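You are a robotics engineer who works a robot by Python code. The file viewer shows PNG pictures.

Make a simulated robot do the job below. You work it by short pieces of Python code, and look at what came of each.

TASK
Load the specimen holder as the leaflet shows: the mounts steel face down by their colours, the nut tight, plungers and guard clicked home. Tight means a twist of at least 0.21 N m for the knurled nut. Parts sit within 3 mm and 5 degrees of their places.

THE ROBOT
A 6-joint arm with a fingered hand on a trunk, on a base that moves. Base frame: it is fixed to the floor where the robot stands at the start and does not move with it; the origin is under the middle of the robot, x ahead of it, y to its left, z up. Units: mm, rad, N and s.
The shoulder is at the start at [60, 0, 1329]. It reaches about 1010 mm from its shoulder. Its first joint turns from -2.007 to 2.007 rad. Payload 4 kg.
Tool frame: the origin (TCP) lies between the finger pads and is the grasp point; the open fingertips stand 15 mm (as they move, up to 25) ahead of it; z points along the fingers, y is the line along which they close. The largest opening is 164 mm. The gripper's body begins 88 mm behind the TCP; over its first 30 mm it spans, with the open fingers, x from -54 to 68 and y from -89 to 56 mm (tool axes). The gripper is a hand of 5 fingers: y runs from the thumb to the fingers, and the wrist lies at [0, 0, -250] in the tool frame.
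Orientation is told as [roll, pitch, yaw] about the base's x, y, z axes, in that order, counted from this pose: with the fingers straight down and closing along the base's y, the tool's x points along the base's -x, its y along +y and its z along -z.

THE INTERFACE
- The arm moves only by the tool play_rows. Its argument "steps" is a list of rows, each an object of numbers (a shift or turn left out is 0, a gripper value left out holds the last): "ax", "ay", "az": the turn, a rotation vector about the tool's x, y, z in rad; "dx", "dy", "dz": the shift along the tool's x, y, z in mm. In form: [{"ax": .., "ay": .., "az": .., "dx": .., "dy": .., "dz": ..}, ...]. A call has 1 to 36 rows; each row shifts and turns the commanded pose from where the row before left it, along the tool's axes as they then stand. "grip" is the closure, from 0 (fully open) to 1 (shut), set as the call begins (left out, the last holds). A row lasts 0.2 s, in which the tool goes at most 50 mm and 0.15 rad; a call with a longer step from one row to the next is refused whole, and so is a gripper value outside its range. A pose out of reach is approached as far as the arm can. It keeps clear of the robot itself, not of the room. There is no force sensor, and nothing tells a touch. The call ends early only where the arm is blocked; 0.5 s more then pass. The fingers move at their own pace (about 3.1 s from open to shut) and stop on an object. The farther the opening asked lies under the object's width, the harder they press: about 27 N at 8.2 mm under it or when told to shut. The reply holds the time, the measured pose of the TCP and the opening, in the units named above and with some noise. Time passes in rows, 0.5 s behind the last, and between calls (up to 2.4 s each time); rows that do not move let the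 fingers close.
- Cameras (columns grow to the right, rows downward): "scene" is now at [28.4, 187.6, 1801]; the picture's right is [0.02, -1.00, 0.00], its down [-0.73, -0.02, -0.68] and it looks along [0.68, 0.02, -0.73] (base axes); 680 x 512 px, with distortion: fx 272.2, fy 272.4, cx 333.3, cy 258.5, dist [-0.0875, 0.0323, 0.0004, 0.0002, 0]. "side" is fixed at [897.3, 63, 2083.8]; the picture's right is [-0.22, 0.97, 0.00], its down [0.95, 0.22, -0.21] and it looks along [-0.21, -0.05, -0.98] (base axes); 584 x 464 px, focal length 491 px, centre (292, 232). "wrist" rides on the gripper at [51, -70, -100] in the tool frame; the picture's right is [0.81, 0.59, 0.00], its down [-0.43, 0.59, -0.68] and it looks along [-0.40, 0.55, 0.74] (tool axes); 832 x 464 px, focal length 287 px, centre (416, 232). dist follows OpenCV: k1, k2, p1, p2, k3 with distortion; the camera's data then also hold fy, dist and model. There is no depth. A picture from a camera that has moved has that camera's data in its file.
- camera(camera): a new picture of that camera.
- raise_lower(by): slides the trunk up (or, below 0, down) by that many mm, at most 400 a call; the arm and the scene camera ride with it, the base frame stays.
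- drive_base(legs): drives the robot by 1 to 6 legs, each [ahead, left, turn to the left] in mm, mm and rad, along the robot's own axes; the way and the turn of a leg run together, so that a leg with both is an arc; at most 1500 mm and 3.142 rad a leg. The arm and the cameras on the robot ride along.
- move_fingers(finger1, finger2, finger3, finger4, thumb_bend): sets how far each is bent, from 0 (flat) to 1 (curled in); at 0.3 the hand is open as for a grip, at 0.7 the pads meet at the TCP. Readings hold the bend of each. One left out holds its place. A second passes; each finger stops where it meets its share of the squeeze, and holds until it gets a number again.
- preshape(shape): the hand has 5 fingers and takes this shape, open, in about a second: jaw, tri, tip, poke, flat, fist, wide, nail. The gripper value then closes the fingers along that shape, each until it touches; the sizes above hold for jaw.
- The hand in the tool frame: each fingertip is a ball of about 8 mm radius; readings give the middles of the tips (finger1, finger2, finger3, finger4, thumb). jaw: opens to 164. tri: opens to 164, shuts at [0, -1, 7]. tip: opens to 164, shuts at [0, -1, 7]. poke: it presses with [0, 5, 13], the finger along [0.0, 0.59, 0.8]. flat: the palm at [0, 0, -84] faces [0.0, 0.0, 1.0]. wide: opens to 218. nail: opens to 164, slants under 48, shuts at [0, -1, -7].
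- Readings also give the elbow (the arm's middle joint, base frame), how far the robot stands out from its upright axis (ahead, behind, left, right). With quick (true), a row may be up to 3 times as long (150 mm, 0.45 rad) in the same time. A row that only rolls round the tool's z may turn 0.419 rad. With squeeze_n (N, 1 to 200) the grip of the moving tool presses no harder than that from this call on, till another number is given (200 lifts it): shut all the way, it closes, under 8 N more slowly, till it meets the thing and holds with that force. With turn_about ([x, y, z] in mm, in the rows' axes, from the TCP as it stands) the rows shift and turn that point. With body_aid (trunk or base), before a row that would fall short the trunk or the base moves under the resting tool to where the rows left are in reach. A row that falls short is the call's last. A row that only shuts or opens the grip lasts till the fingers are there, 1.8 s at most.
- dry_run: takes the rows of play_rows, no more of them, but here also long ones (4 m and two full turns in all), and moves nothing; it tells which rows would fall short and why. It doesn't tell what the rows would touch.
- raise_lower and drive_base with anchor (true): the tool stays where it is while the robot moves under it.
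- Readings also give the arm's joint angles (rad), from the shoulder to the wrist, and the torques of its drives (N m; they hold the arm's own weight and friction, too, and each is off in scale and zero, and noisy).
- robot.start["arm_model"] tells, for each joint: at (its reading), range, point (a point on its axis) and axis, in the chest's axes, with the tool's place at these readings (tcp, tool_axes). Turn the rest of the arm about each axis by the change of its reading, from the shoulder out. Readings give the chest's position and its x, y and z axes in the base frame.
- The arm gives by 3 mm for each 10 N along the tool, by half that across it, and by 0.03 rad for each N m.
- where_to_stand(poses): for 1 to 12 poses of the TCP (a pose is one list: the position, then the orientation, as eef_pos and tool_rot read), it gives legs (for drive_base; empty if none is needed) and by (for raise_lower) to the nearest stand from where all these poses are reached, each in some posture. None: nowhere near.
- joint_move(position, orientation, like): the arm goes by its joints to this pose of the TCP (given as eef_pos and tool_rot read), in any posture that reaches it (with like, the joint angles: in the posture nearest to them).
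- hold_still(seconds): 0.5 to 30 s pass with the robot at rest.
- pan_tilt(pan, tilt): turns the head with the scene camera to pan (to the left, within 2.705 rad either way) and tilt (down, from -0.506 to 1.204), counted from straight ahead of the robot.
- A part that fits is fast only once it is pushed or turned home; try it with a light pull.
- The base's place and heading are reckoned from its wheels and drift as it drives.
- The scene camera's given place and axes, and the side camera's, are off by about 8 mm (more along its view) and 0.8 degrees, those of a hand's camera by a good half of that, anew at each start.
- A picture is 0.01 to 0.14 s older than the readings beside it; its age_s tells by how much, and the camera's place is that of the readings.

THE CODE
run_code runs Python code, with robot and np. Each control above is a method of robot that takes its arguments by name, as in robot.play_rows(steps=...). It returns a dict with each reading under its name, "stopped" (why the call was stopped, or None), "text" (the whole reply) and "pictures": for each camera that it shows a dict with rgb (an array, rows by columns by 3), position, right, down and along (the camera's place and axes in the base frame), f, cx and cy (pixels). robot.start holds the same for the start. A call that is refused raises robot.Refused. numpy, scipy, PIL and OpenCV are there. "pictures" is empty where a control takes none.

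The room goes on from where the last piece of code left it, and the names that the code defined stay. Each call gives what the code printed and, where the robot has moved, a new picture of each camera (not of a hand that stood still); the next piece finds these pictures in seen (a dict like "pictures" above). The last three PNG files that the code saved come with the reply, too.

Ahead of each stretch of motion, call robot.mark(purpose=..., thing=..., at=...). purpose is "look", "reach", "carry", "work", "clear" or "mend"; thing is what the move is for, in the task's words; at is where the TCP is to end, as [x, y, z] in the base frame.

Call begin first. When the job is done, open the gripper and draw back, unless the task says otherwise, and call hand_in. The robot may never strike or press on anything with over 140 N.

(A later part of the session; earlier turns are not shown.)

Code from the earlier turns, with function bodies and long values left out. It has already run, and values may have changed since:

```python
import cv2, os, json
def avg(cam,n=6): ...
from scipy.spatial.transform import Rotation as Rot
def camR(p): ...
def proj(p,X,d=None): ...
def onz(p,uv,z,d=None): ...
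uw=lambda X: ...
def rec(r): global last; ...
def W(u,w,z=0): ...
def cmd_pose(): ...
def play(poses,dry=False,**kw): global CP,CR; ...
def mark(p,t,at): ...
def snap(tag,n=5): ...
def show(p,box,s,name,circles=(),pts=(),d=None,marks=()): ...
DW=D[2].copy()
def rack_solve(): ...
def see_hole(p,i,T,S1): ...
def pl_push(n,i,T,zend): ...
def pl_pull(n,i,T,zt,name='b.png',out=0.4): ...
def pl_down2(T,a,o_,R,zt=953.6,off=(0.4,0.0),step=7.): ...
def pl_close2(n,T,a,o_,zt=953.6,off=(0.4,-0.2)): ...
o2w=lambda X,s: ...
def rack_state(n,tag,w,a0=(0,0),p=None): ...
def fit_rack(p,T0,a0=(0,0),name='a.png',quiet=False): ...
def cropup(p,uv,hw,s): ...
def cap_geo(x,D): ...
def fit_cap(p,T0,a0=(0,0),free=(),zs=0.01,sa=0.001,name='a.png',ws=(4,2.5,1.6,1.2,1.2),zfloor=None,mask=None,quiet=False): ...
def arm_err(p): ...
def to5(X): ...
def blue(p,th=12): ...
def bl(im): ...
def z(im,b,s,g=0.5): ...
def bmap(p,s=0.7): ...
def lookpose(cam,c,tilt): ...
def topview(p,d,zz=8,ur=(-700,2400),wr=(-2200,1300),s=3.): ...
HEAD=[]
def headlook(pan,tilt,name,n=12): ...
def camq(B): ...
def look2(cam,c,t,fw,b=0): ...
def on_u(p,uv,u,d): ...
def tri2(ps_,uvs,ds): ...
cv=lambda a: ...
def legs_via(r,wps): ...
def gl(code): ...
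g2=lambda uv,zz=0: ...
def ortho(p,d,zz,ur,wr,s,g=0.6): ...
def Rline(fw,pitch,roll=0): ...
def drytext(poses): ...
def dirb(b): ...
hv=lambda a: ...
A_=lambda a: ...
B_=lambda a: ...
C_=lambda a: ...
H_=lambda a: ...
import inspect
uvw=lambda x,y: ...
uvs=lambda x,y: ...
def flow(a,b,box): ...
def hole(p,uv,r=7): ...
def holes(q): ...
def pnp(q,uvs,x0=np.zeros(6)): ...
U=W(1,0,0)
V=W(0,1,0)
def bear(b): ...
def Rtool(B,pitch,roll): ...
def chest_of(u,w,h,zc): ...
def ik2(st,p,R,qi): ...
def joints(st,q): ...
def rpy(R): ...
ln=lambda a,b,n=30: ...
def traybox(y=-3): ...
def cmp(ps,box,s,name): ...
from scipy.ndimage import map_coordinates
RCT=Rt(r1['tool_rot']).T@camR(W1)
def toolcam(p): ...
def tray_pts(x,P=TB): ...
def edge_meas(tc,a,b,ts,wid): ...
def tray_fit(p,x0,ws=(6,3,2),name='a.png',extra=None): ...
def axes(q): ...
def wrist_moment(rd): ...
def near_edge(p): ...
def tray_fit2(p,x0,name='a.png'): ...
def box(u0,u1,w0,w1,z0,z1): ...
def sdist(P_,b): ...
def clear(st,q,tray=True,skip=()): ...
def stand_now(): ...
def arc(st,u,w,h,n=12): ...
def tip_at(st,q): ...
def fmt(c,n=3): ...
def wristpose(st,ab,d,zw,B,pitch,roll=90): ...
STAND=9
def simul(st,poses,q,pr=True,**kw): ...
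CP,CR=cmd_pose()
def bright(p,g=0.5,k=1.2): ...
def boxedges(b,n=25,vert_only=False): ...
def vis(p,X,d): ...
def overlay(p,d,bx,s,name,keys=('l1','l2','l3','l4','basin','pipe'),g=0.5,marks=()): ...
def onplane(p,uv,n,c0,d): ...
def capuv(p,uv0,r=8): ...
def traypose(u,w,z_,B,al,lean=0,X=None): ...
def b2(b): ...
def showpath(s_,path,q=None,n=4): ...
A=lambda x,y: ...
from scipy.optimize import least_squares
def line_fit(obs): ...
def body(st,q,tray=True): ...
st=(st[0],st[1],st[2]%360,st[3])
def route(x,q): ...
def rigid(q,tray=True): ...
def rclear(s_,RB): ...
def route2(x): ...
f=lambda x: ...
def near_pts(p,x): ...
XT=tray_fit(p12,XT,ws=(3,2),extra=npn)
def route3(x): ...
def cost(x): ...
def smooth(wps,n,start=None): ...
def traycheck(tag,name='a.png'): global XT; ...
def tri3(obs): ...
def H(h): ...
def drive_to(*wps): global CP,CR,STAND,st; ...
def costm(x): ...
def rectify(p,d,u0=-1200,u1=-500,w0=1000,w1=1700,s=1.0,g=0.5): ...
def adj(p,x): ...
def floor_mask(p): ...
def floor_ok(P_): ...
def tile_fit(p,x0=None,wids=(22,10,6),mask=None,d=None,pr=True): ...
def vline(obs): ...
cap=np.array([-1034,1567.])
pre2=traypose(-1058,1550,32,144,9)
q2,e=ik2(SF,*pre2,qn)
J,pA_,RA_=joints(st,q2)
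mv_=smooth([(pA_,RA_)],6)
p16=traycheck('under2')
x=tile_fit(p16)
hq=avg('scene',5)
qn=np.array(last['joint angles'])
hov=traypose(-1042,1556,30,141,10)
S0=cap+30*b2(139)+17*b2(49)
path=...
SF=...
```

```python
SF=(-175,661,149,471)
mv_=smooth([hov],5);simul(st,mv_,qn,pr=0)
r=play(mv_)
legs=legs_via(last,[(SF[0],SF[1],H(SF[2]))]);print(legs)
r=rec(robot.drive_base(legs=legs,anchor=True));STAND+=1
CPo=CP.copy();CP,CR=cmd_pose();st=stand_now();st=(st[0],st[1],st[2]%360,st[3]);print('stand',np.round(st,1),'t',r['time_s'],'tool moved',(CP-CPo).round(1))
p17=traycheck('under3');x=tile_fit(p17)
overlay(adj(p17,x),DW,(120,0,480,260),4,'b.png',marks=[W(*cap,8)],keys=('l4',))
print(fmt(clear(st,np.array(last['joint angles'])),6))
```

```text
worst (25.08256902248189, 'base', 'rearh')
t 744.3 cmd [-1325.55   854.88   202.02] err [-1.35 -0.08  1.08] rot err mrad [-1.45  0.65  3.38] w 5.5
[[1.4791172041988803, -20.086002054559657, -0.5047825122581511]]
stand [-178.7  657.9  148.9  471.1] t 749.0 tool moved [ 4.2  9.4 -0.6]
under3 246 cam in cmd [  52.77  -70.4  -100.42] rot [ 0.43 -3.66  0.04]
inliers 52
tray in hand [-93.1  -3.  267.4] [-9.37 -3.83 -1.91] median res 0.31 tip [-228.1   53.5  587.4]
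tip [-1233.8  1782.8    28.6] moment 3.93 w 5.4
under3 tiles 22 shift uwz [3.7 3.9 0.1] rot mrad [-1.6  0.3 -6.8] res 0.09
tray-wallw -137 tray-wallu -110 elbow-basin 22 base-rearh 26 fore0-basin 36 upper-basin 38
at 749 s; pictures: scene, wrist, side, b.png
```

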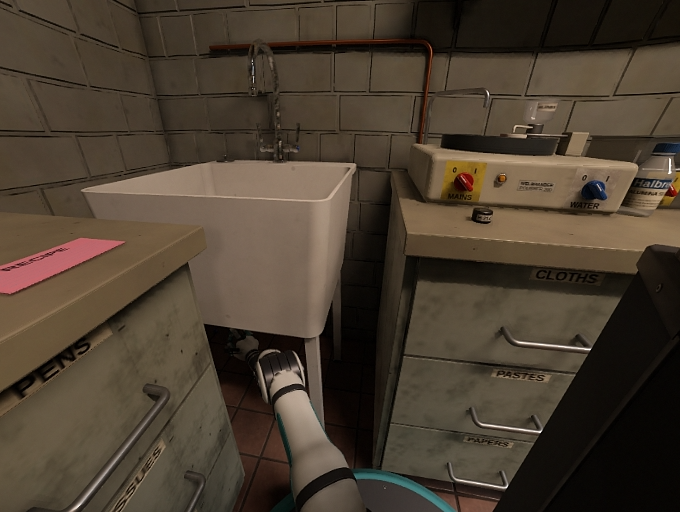

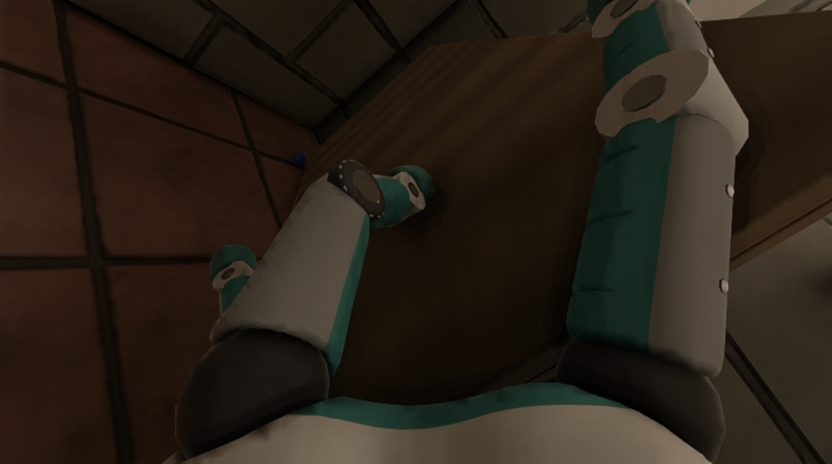

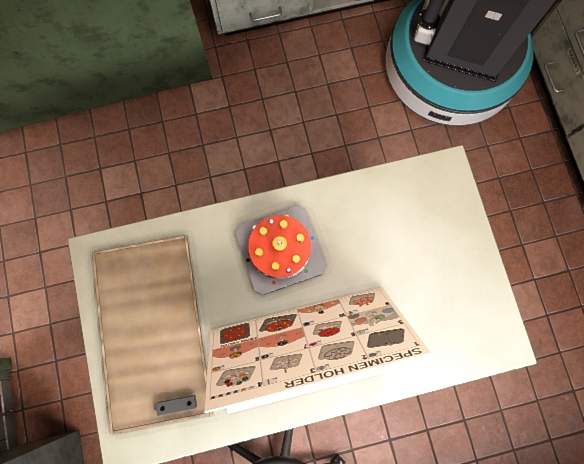

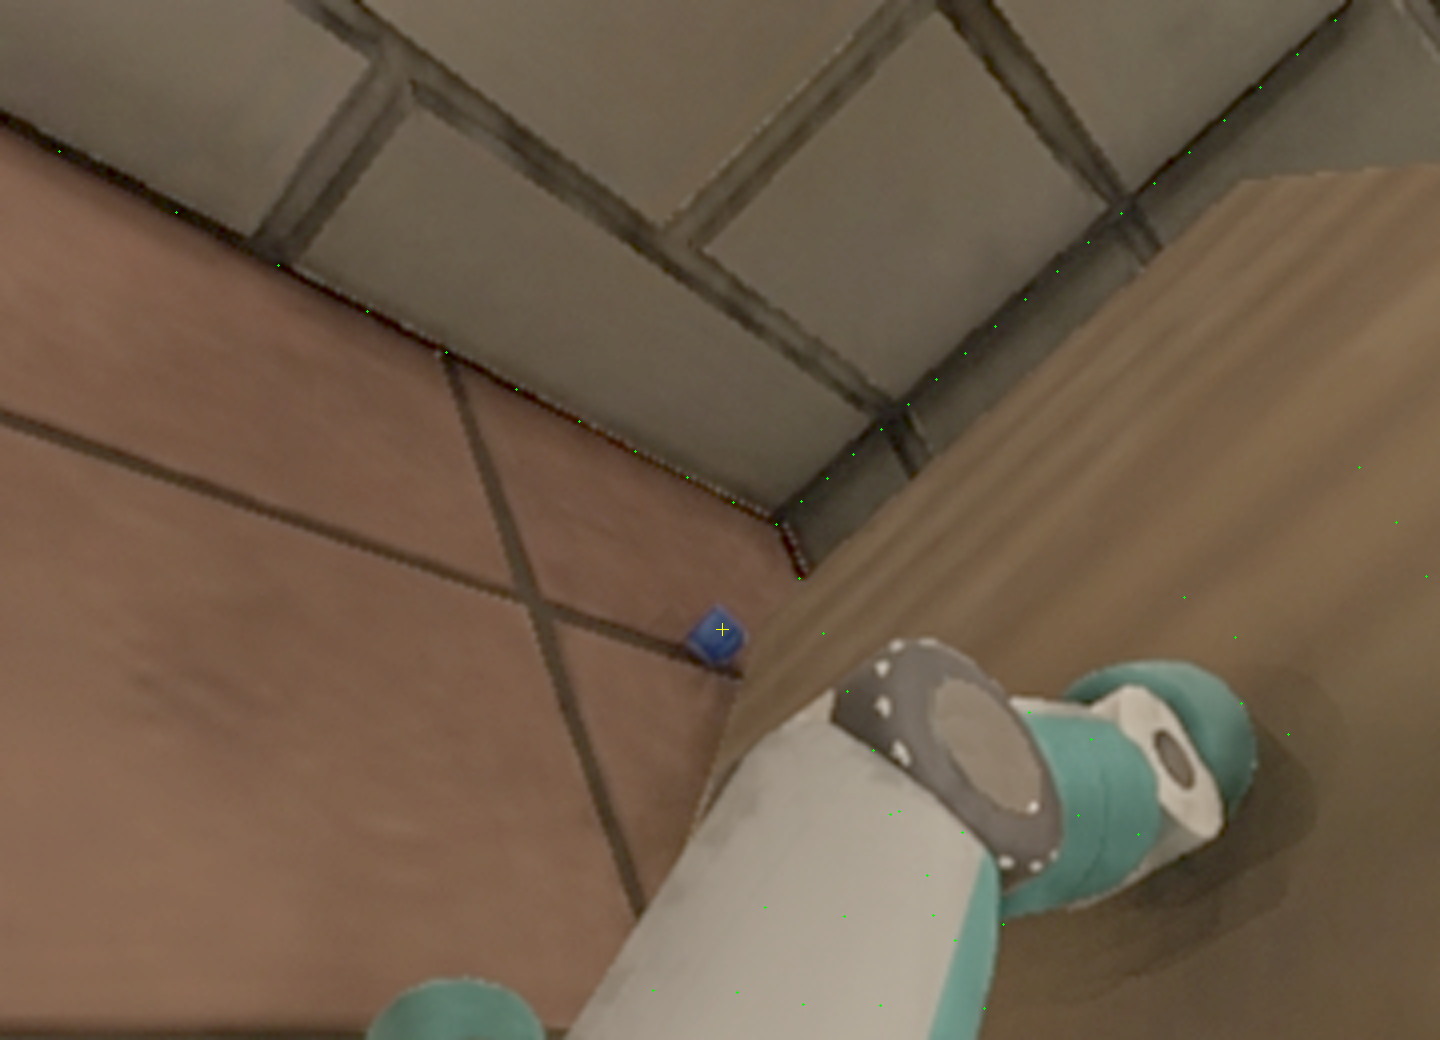

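```python
def tray_fit3(p,x0,name='a.png',pr=True):
    tc=toolcam(p);lg=np.log(p['rgb'].astype(np.float32)+3)*60;tc2=dict(tc);tc2['rgb']=lg
    gm=np.sqrt(sum(cv2.Sobel(cv2.GaussianBlur(lg[:,:,k],(0,0),1.0),cv2.CV_32F,1,0)**2+cv2.Sobel(cv2.GaussianBlur(lg[:,:,k],(0,0),1.0),cv2.CV_32F,0,1)**2 for k in range(3)));gm=np.minimum(gm,30)
    E=[(2,3,np.linspace(0.03,0.97,30)),(3,0,np.linspace(0.02,0.3,10)),(2,1,np.r_[np.linspace(0.05,0.6,12),np.linspace(0.78,0.86,6)])]
    best=(-1,None);x0=np.array(x0,float)
    for dth in np.radians(np.arange(-7,5.1,0.33)):
        for dy in np.radians(np.arange(-3,3.1,0.4)):
            for dr in np.radians([-3,-2,-1,0,1,2,3]):
                x=x0+[0,0,0,dy,dth,dr];B=tray_pts(x)
                q=proj(tc,np.vstack([B[i]+(B[j]-B[i])*ts[:,None] for i,j,ts in E]),DW)-0.5
                sc_=map_coordinates(gm,q.T[::-1],order=1,cval=0).sum()
                if sc_>best[0]: best=(sc_,x)
    x=best[1]
    for wid in (4,2.5,2):
        B=tray_pts(x);M=[(i,j,np.array(edge_meas(tc2,B[i],B[j],ts,wid))) for i,j,ts in E]
        def res(x):
            B=tray_pts(x);rr=[]
            for i,j,m in M:
                if len(m)==0: continue
                a,b=proj(tc,[B[i],B[i]+(B[j]-B[i])*0.6],DW);d=(b-a)/np.linalg.norm(b-a);rr.append(((m-a)@[-d[1],d[0]])/0.4)
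            rr=np.concatenate(rr);zp=min(136*(1-np.cos(x[4]))-0.7,12)
            return np.r_[(x[:3]-[x0[0],-3,zp])/[1.5,0.4,1.0],np.sign(rr)*np.sqrt(np.log1p(rr**2))]
        s=least_squares(res,x,x_scale=[1,1,1,.01,.01,.01]);x=s.x
    B=tray_pts(x)
    if name: show(bright(tc,0.5,1.3),(200,0,832,300),2.6,name,pts=[proj(tc,ln(B[i],B[(i+1)%4],60),DW) for i in (1,2,3)]+[proj(tc,ln(B[0]*.3+B[1]*.7,B[1],20),DW)])
    if pr: print('tray in hand',x[:3].round(1),np.degrees(x[3:]).round(2),'res',np.median(np.abs(s.fun[3:])).round(2),'tip',B[3].round(1))
    return x
def state(p,x):
    "true tool pose in the tile frame from picture p and its tile fit"
    q=adj(p,x);R=camR(q)@RCT.T;o=q['position']-R@np.array([51,-70,-100.]);return o,R
def traycheck(tag,name='a.png',n=8,p=None,capguess=None):
    global XT,TX,cap,TOFF
    p=snap(tag,n) if p is None else p
    XT=tray_fit3(p,XT,name);p['XT']=XT.copy();x=tile_fit(p);o,R=state(p,x);B=o+tray_pts(XT)@R.T
    ax=B[3]-B[0];Bdeg=np.degrees(np.arctan2(ax@V,ax@U))%360;al=np.degrees(np.arcsin(-ax[2]/417))
    tipc=p['CP']+p['CR']@tray_pts(XT)[3];TOFF=uw(B[3]-tipc)
    print('tip (tiles)',uw(B[3]).round(1),'B %.1f alpha %.1f'%(Bdeg,al),'upper corner',uw(B[2]).round(0),'true-cmd',TOFF.round(1),'moment',wrist_moment(p['read'])[1])
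    qa=adj(p,x);b=cv2.GaussianBlur(p['rgb'][:,:,2].astype(np.float32)-p['rgb'][:,:,0],(0,0),1.5)-0.8*np.clip(cv2.GaussianBlur(p['rgb'][:,:,1].astype(np.float32)-p['rgb'][:,:,0],(0,0),1.5),0,None)
    b[300:]=0;b[:,420:]=0;j=np.unravel_index(b.argmax(),b.shape)
    if b.max()>8:
        uv,bm=capuv(p,(j[1],j[0]),12);c=onz(qa,uv,8,DW);cap=uw(c)[:2];p['cap']=cap.copy();p['capuv']=uv
        d=c-B[3];print('cap',cap.round(1),'blue',round(float(b.max())),'from tip %.1f, left of face %.1f'%(-d@bear(Bdeg),d@bear(Bdeg+90)))
        x_,y_=int(uv[0]),int(uv[1]);show(bright(p,0.5,1.5),(max(x_-30,0),max(y_-24,0),x_+30,y_+24),14,'b.png')
    else: print('cap not seen')
    return p
XT=p16['XT'].copy()
pz=snap('under3b',16)
p17=traycheck('under3',p=pz)
```

```text
under3b 247 cam in cmd [  52.77  -70.4  -100.42] rot [ 0.43 -3.66  0.04]
tray in hand [-3.5 -2.9  4.8] [ -1.48 -16.06   0.18] res 0.54 tip [-203.7    4.5  293.3]
under3b tiles 23 shift uwz [3.9 4.  0.3] rot mrad [-1.8  0.2 -6.5] res 0.12
tip (tiles) [-1025.1  1565.9    26.1] B 140.5 alpha 10.9 upper corner [-1058.  1595.   251.] true-cmd [ 6.6  4.1 -0.1] moment 3.93
cap [-1029.6  1562.9] blue 16 from tip -1.5, left of face 5.2
at 749 s; pictures: a.png, b.png
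```

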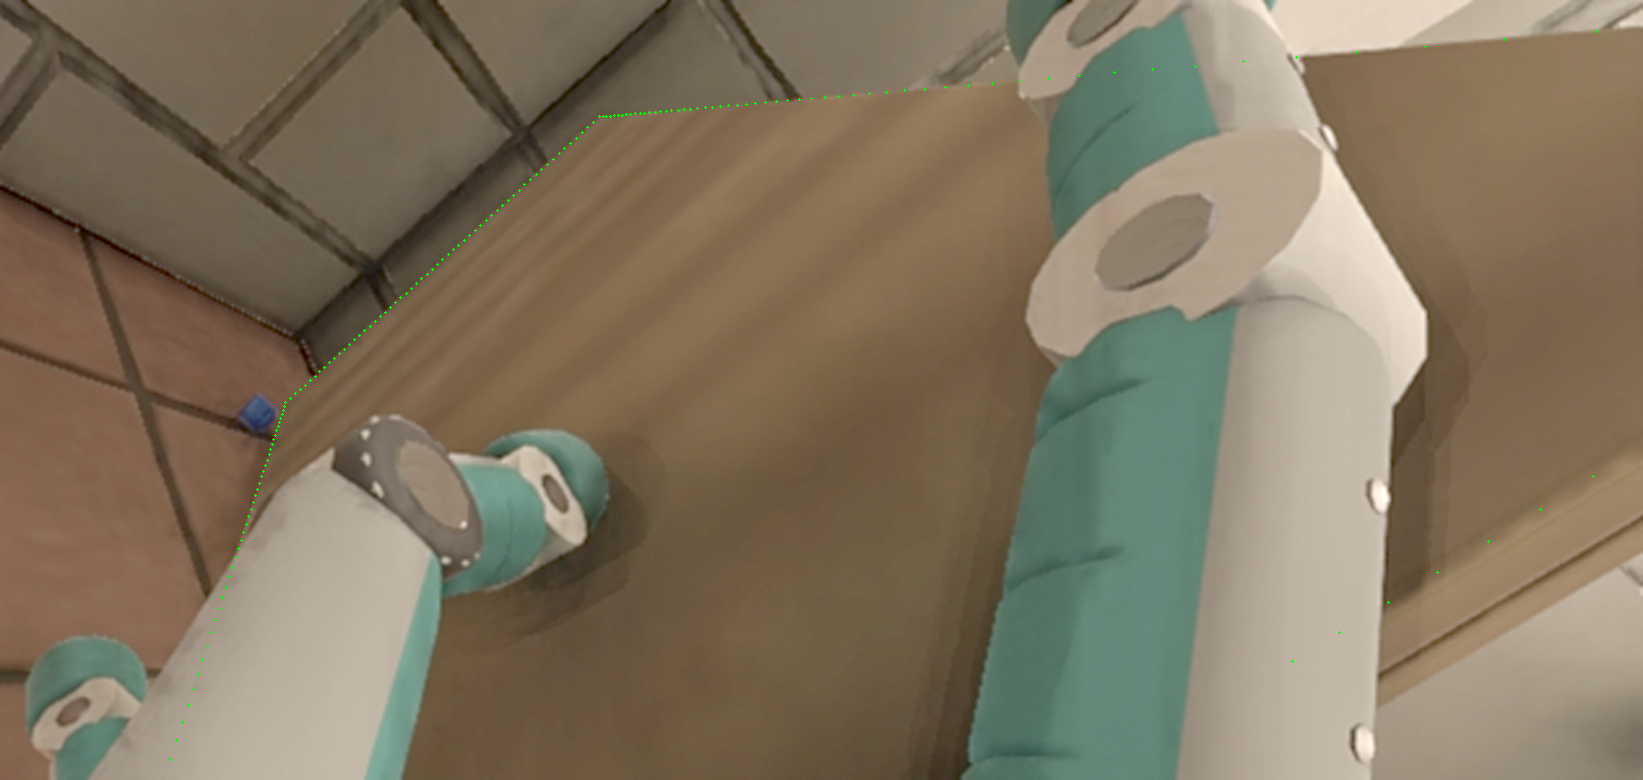

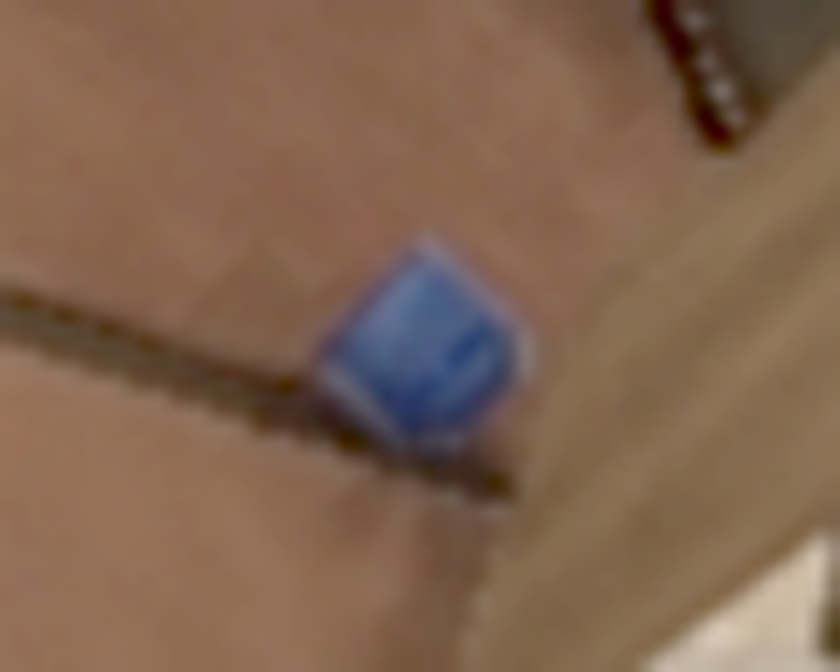

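```python
def setT(p):
    global TR,Tt
    o,R=state(p,p['tile']);TR=R@p['CR'].T;Tt=o-TR@p['CP']
def tp(u,w,z_,B,al,lean=0):
    o,R=traypose(u,w,z_,B,al,lean);return TR.T@(o-Tt),TR.T@R
def true_st():
    c=TR@W(st[0],st[1],st[3])+Tt;c2=uw(c);return (c2[0],c2[1],st[2]+np.degrees(Rot.from_matrix(TR).as_rotvec()[2]),st[3])
def simT(poses,pr=3,**kw):
    return simul(true_st(),[(TR@p_+Tt,TR@R_) for p_,R_ in poses],np.array(last['joint angles']),pr=pr,**kw)
setT(p17);print(np.round(true_st(),1))
S0=cap+30*b2(139)+14*b2(49)
mv_=smooth([tp(*(cap+26*b2(139)+14*b2(49)),24,139,9.5),tp(*S0,5,139,9)],8);simT(mv_,pr=2)
play(mv_,dry=True)
```

```text
[-178.8  658.7  148.6  471.1]
0 [-1026.  1568.    27.] [ 24.  84.  57. -21. -58. 103.]  tray-l4 17 elbow-basin 20 base-rearh 26
2 [-1035.  1583.    28.] [ 24.  87.  51. -19. -56. 103.]  tray-l4 16 base-rearh 26 tray-wallw 27
4 [-1041.  1591.    21.] [ 23.  91.  45. -19. -54. 103.]  tray-l4 15 tray-wallw 20 base-rearh 26
6 [-1043.  1593.     7.] [ 23.  95.  40. -19. -54. 103.]  tray-l4 15 tray-wallw 20 base-rearh 26
7 [-1043.  1593.     5.] [ 23.  96.  39. -19. -53. 103.]  tray-l4 15 tray-wallw 20 base-rearh 26
worst (15.62367593850481, 'tray', 'l4')
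8 every row is in reach
at 749 s; pictures: scene, wrist, side
```

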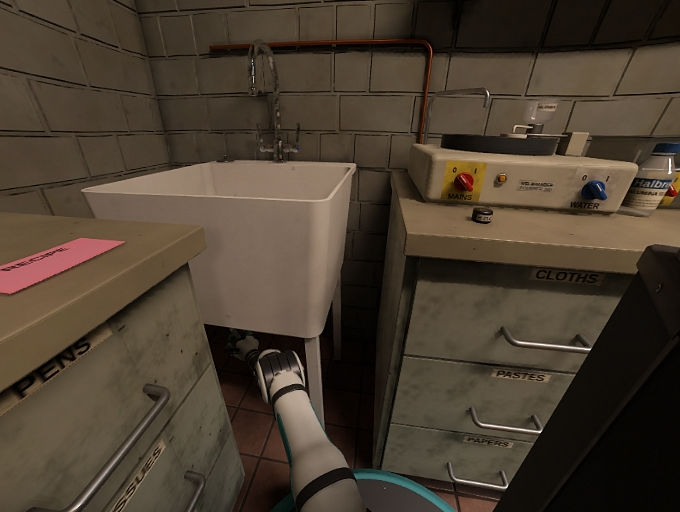

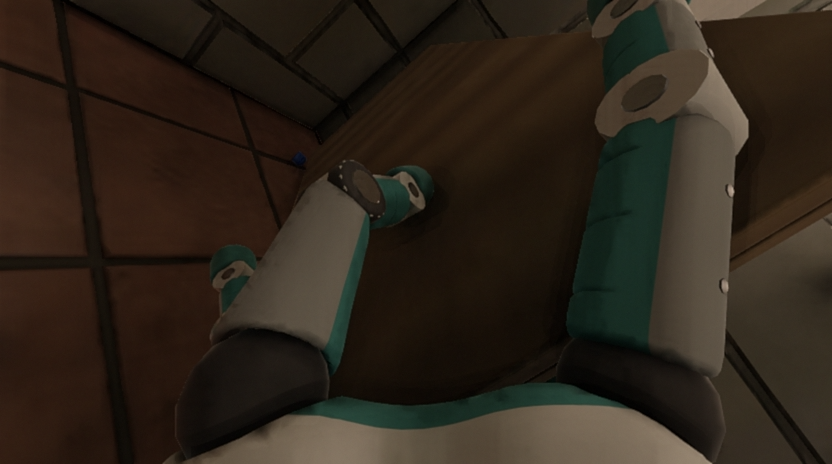

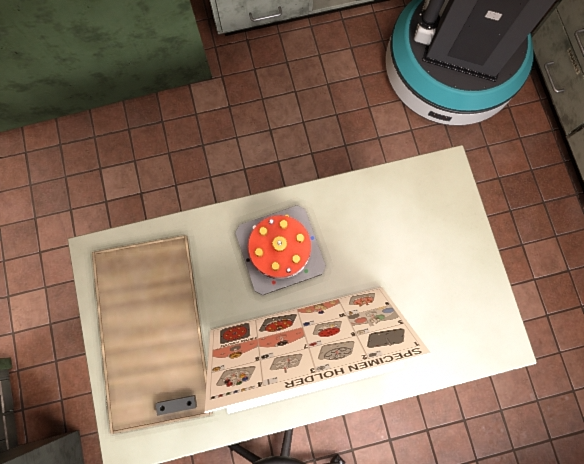

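```python
S0=cap+31*b2(139)+15*b2(49)
mv_=smooth([tp(*(cap+27*b2(139)+15*b2(49)),24,139,9.5),tp(*S0,5,139,9)],8)
mark('mend','guard under the sink',mv_[-1][0])
r=play(mv_)
p18=traycheck('beside',n=12)
```

```text
t 751.2 cmd [-1346.84   871.71   169.83] err [-2.26 -0.71  0.07] rot err mrad [-0.37  2.95  4.6 ] w 5.5
beside 248 cam in cmd [  50.98  -71.45 -101.08] rot [ 1.53 -3.61  2.6 ]
tray in hand [-3.4 -3.   4.1] [ -1.59 -16.23  -0.05] res 0.59 tip [-204.4    5.6  292. ]
beside tiles 17 shift uwz [3.3 4.2 0.7] rot mrad [ 1.1 -0.3 -5.1] res 0.29
tip (tiles) [-1043.8  1593.1     3.4] B 139.0 alpha 9.1 upper corner [-1072.  1616.   230.] true-cmd [ 4.5  2.7 -0.9] moment 3.99
cap [-1031.   1565.5] blue 14 from tip 27.8, left of face 12.5
at 751 s; pictures: scene, wrist, side, a.png, b.png
```

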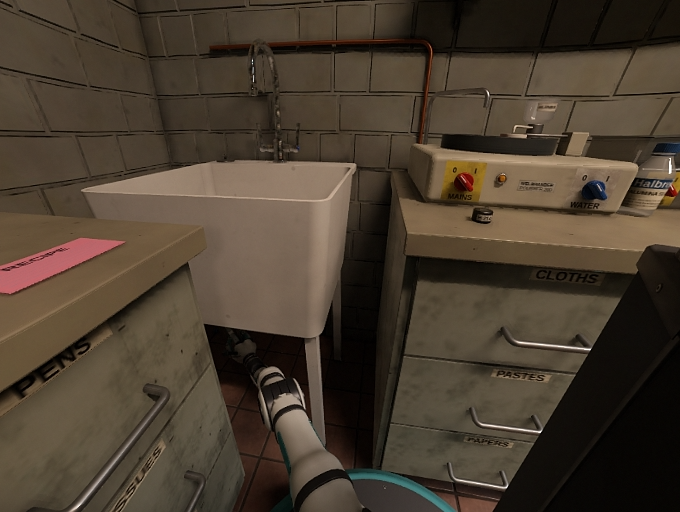

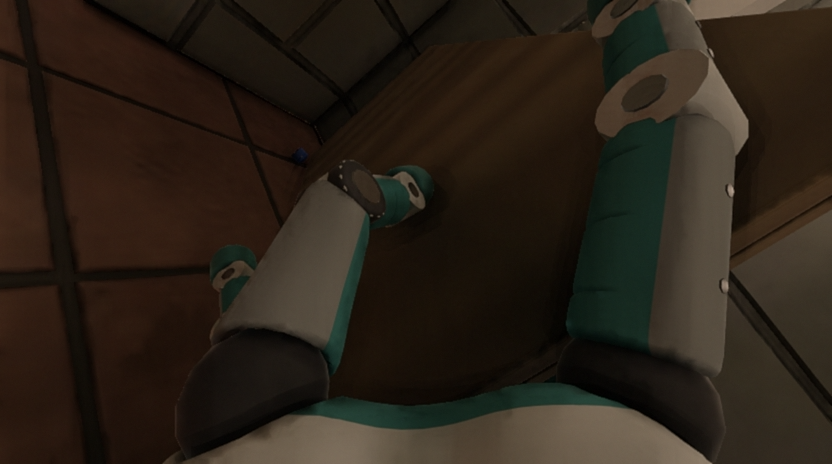

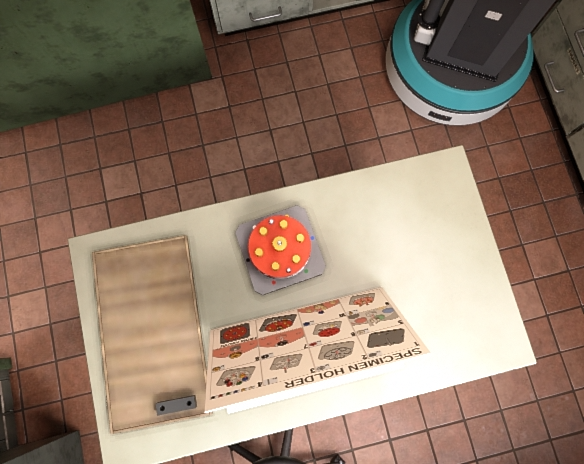

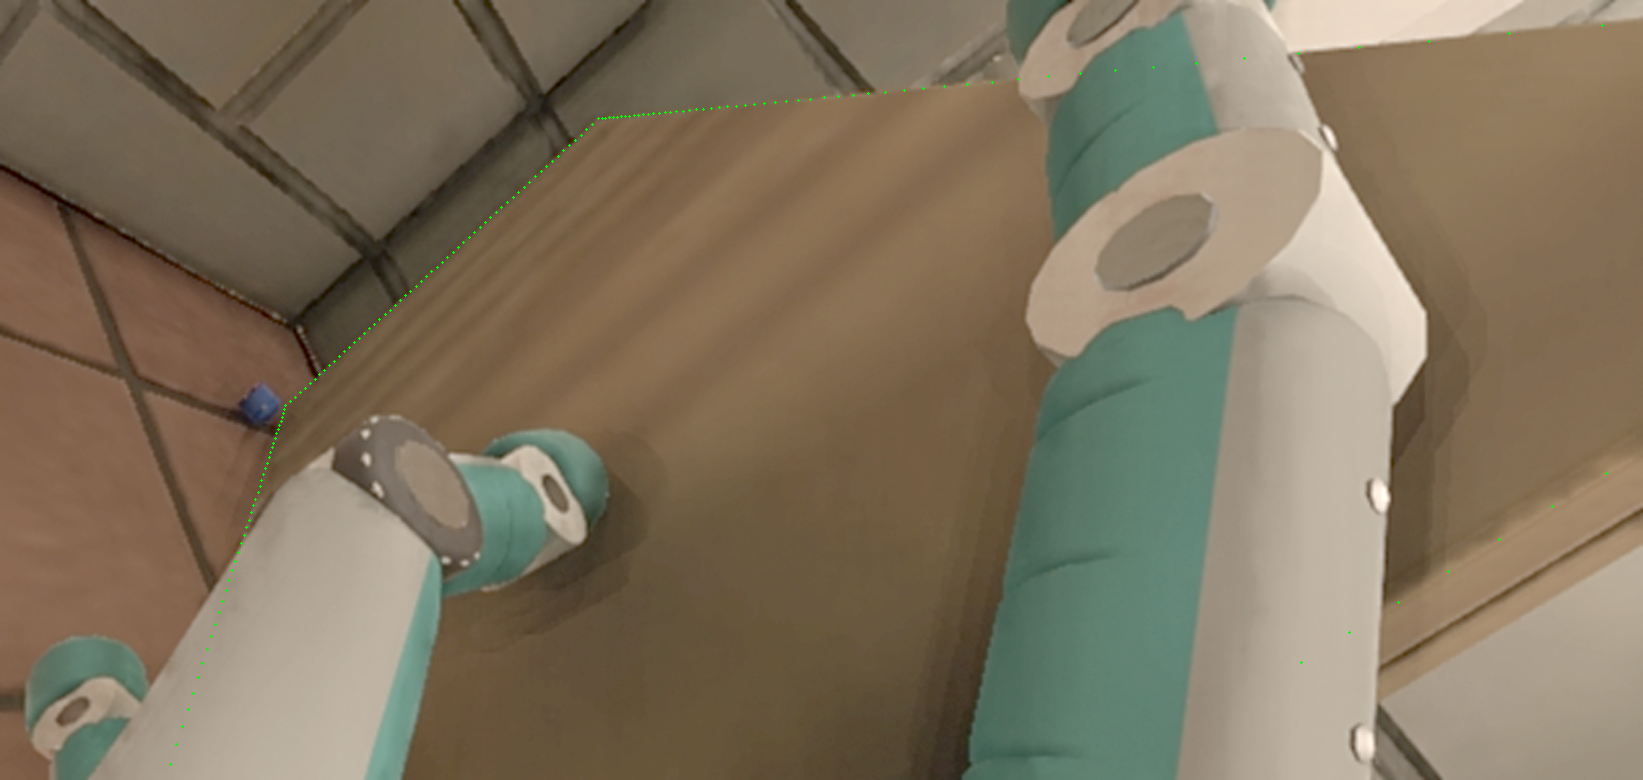

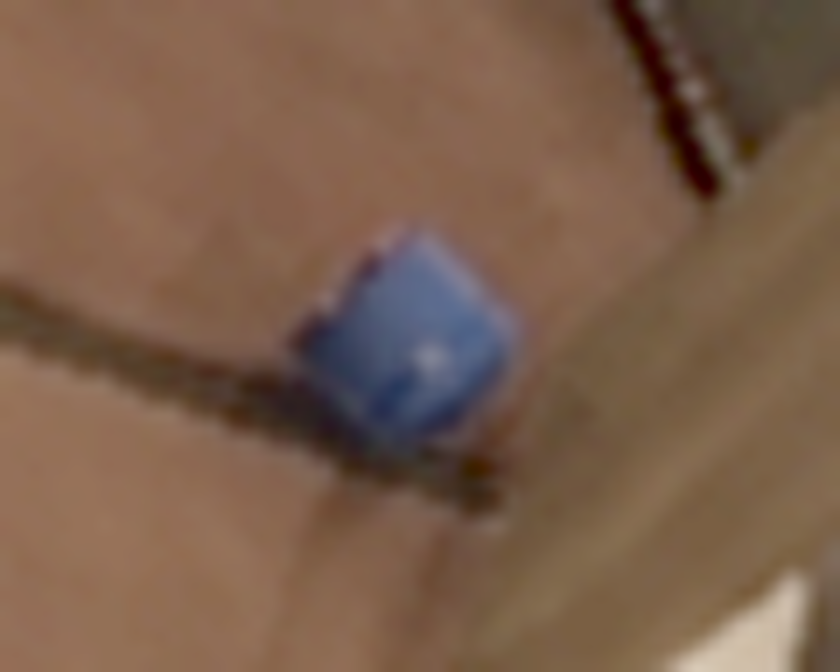

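```python
setT(p18);t0=np.array([-1043.8,1593.1])
a=t0+7.5*b2(229);b=a+60*b2(305)
mv_=smooth([tp(*a,2,139,8.8)],3)
mv_+=smooth([tp(*b,2,139,8)],10,start=mv_[-1]);simT(mv_,pr=4)
mark('mend','guard under the sink',mv_[-1][0])
r=play(mv_)
p19=traycheck('pull1',n=12)
```

```text
0 [-1045.  1592.     3.] [ 23.  97.  37. -19. -53. 103.]  tray-l4 18 tray-wallw 22 base-rearh 27
4 [-1045.  1583.     2.] [ 23.  96.  41. -18. -55. 102.]  tray-l4 25 base-rearh 27 tray-wallw 31
8 [-1026.  1555.     2.] [ 23.  90.  55. -16. -63. 100.]  tray-l4 22 base-rearh 27 base-left 42
12 [-1014.  1538.     2.] [ 23.  87.  61. -16. -68.  98.]  tray-l4 27 base-rearh 27 elbow-basin 37
worst (18.082482002314784, 'tray', 'l4')
t 754.2 cmd [-1292.58   835.87   162.27] err [-0.42 -0.97  0.43] rot err mrad [-0.05 -4.01  1.78] w 5.5
pull1 249 cam in cmd [  52.07  -71.21 -100.8 ] rot [ 0.83 -6.01 -0.55]
tray in hand [-4.  -2.9  5.1] [ -1.86 -16.09  -0.66] res 0.6 tip [-204.3    8.8  293.4]
pull1 tiles 19 shift uwz [3.  2.7 0.5] rot mrad [-1.8  0.8 -7.6] res 0.15
tip (tiles) [-1011.6  1541.2     1.6] B 138.4 alpha 8.1 upper corner [-1037.  1561.   228.] true-cmd [ 6.1  2.  -1.5] moment 3.53
cap [-1032.2  1552. ] blue 9 from tip -22.6, left of face 5.5
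at 754 s; pictures: scene, wrist, side, a.png, b.png
```

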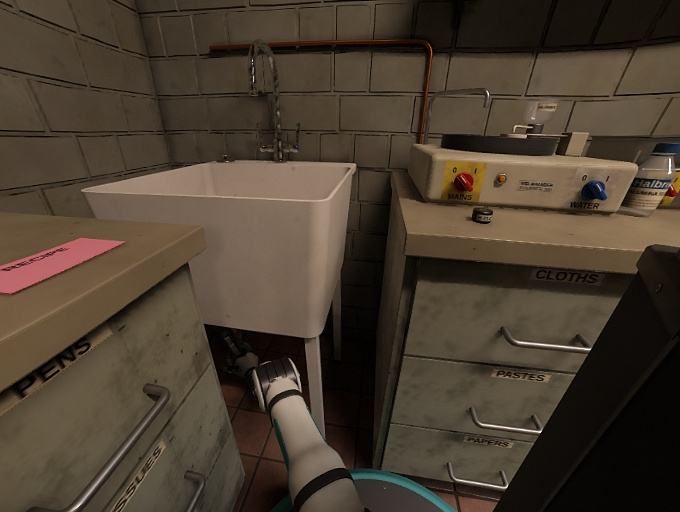

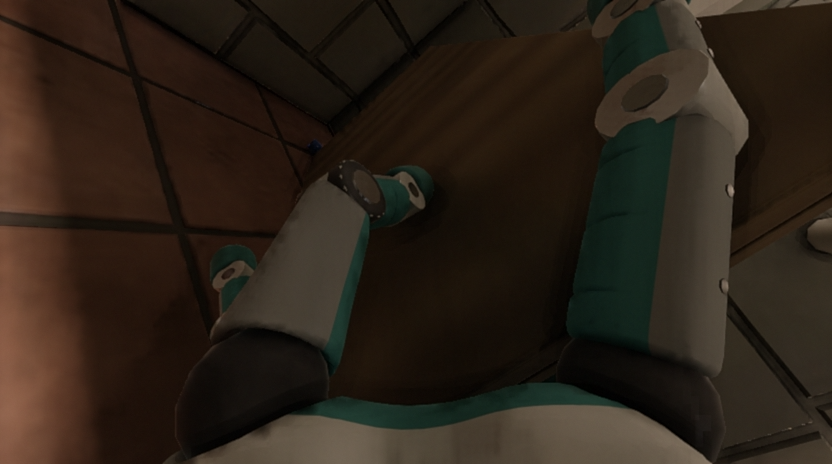

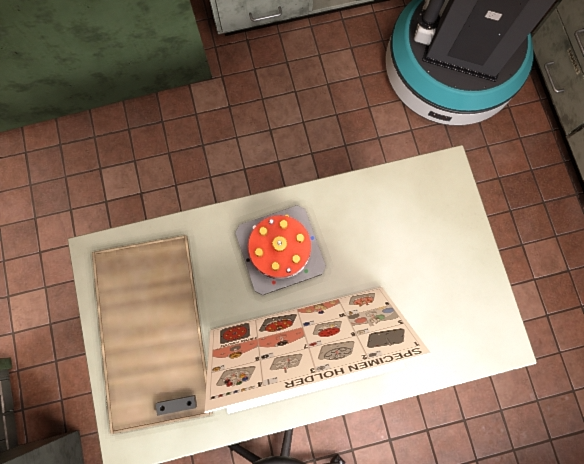

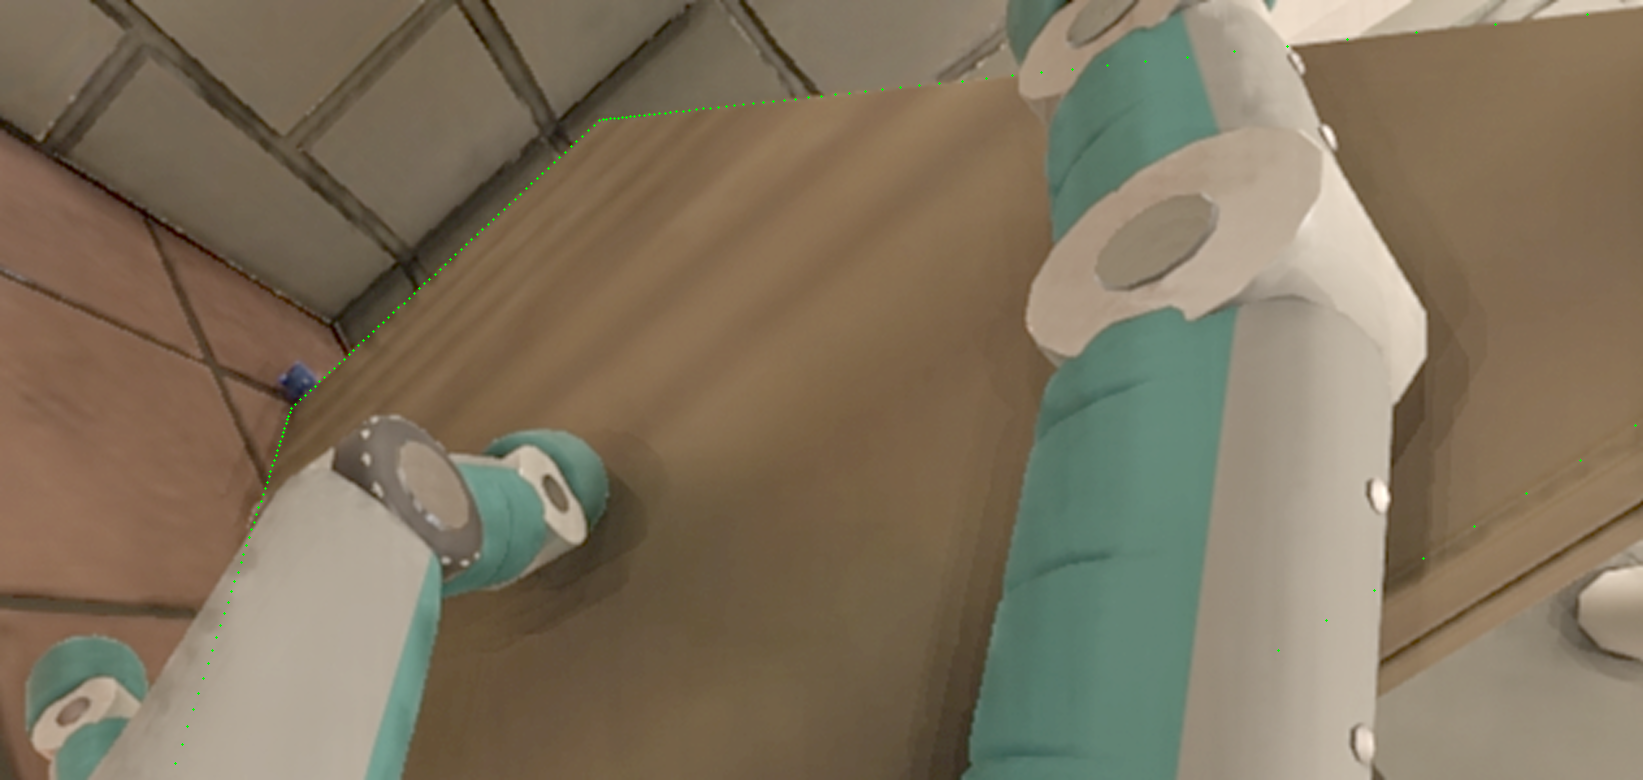

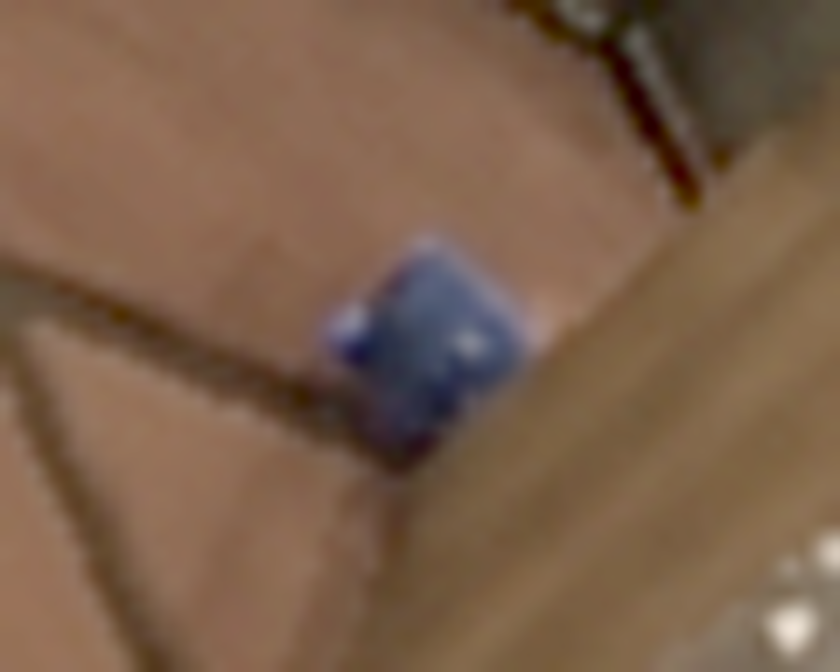

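```python
setT(p19);t0=np.array([-1011.6,1541.2])
S0=cap+38*b2(140.5)+15*b2(50.5)
mv_=smooth([tp(*(t0+8*b2(49)+3*b2(139)),13,138.5,8.5),tp(*(cap+15*b2(139)+16*b2(49)),12,139.5,8.5),tp(*S0,4.5,140.5,8)],10);simT(mv_,pr=1)
```

```text
0 [-1011.  1542.     3.] [ 23.  86.  62. -16. -68.  98.]  tray-l4 24 base-rearh 24 elbow-basin 35
1 [-1010.  1544.     8.] [ 23.  86.  63. -16. -67.  99.]  tray-l4 21 base-rearh 24 elbow-basin 30
2 [-1009.  1548.    13.] [ 23.  85.  63. -16. -66.  99.]  tray-l4 17 base-rearh 24 elbow-basin 26
3 [-1011.  1555.    13.] [ 24.  86.  61. -17. -65. 100.]  tray-l4 13 base-rearh 24 elbow-basin 30
4 [-1021.  1564.    13.] [ 24.  88.  56. -18. -63. 101.]  tray-l4 14 base-rearh 24 elbow-basin 40
5 [-1032.  1573.    12.] [ 24.  91.  50. -19. -60. 103.]  tray-l4 22 base-rearh 24 tray-wallw 41
6 [-1040.  1580.    10.] [ 24.  93.  45. -20. -57. 104.]  tray-l4 21 base-rearh 24 tray-wallw 35
7 [-1046.  1584.     7.] [ 24.  96.  39. -21. -55. 105.]  tray-l4 20 base-rearh 24 tray-wallw 31
8 [-1051.  1587.     5.] [ 24.  98.  35. -22. -54. 106.]  tray-l4 20 base-rearh 24 tray-wallw 29
9 [-1052.  1588.     5.] [ 24.  99.  33. -22. -53. 107.]  tray-l4 20 base-rearh 24 tray-wallw 28
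worst (13.516217929074703, 'tray', 'l4')
at 754 s; pictures: none, as the robot has not moved
```

```python
mv_=smooth([tp(*(t0+6*b2(49)+3*b2(139)),13,138.2,8.5),tp(*(cap+15*b2(139)+15*b2(49)),12,139.2,8.5),tp(*S0,5,140.5,8)],10);simT(mv_,pr=0)
mark('mend','guard under the sink',mv_[-1][0])
r=play(mv_)
p20=traycheck('beside2',n=12)
```

```text
worst (16.37679173419886, 'tray', 'l4')
t 757.6 cmd [-1346.78   871.25   165.8 ] err [ 0.38  0.35 -0.  ] rot err mrad [-3.38 -0.21  1.97] w 5.5
beside2 250 cam in cmd [  52.06  -70.6  -100.4 ] rot [-1.96 -5.5   2.87]
tray in hand [-9.3 -2.4  5.3] [ -0.59 -18.36  -2.72] res 1.34 tip [-220.4    8.5  285.7]
beside2 tiles 17 shift uwz [2.7 2.7 0. ] rot mrad [ 0.8 -0.8 -6. ] res 0.34
tip (tiles) [-1048.6  1584.9   -11.7] B 141.4 alpha 10.2 upper corner [-1085.  1604.   214.] true-cmd [ 5.9  3.  -1.5] moment 4.12
cap [-1034.1  1551.2] blue 18 from tip 32.3, left of face 17.3
at 758 s; pictures: scene, wrist, side, a.png, b.png
```

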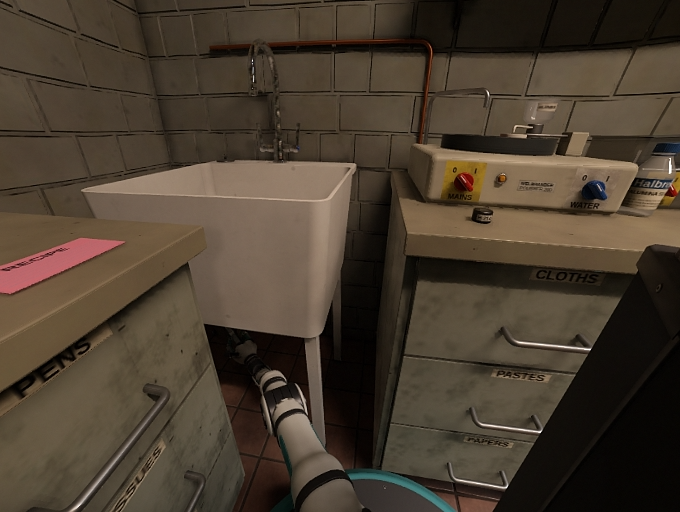

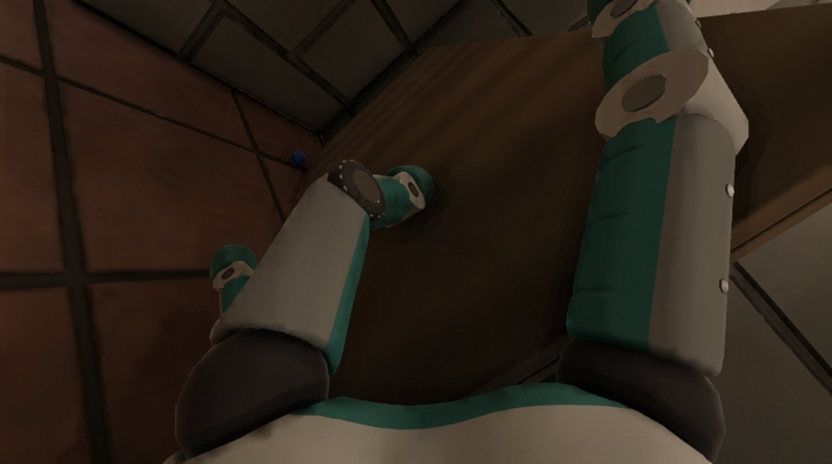

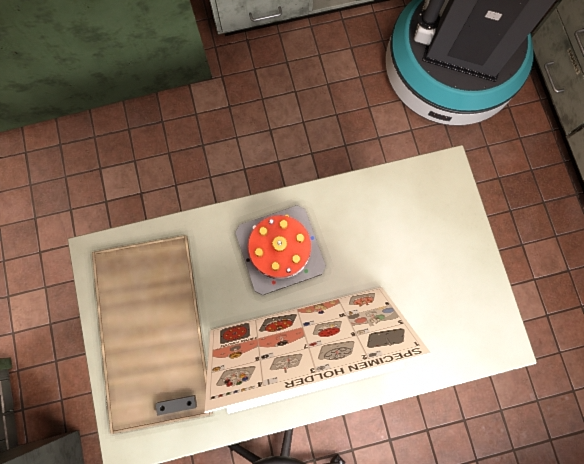

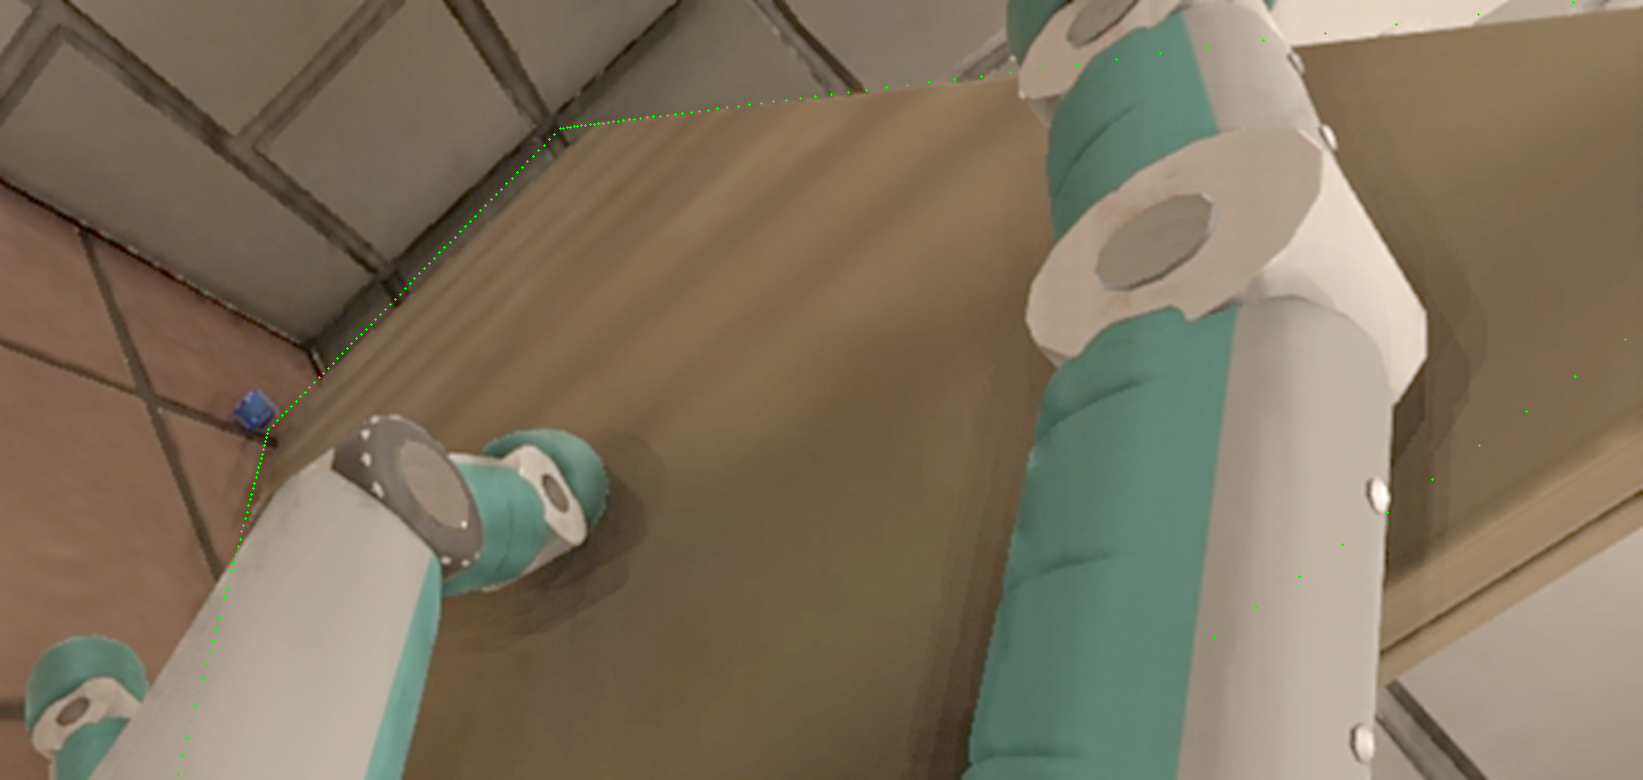

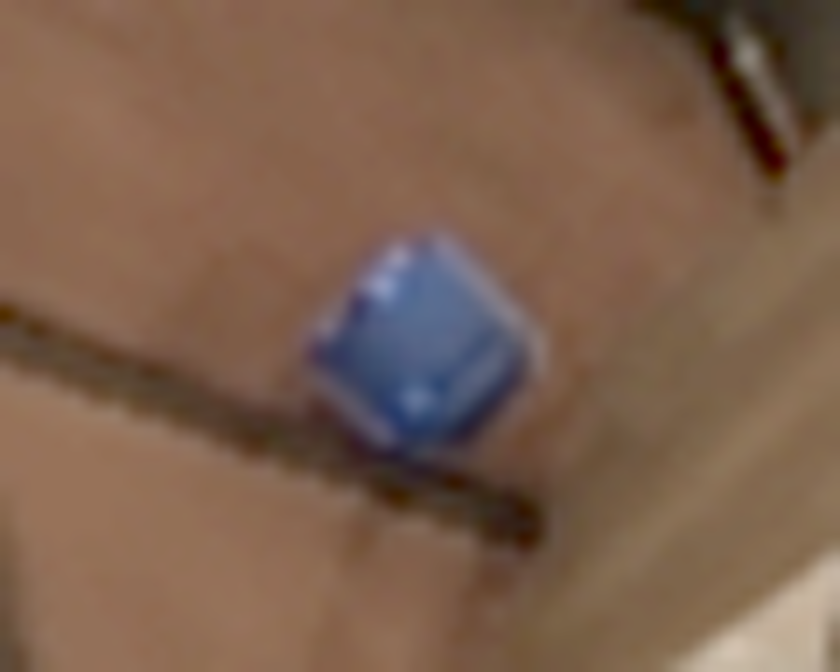

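```python
src=inspect.getsource(tray_fit3).replace("np.arange(-7,5.1,0.33)","np.arange(-RNG,RNG+.01,0.25)").replace("np.arange(-3,3.1,0.4)","np.arange(-RNG,RNG+.01,0.25)").replace("[-3,-2,-1,0,1,2,3]","np.linspace(-RNG,RNG,5)").replace("for wid in (4,2.5,2)","for wid in (2.5,2,2)")
RNG=0.75;exec(src)
XT=p19['XT'].copy()
p20=traycheck('beside2',p=p20)
```

```text
tray in hand [-4.1 -3.   5. ] [ -1.83 -16.48  -0.52] res 0.52 tip [-206.3    8.3  292. ]
beside2 tiles 17 shift uwz [2.7 2.7 0. ] rot mrad [ 0.8 -0.8 -6. ] res 0.34
tip (tiles) [-1052.   1587.4     3.2] B 140.5 alpha 8.3 upper corner [-1077.  1609.   230.] true-cmd [ 5.8  3.1 -1.5] moment 4.12
cap [-1034.1  1551.2] blue 18 from tip 36.8, left of face 16.6
at 758 s; pictures: a.png, b.png
```

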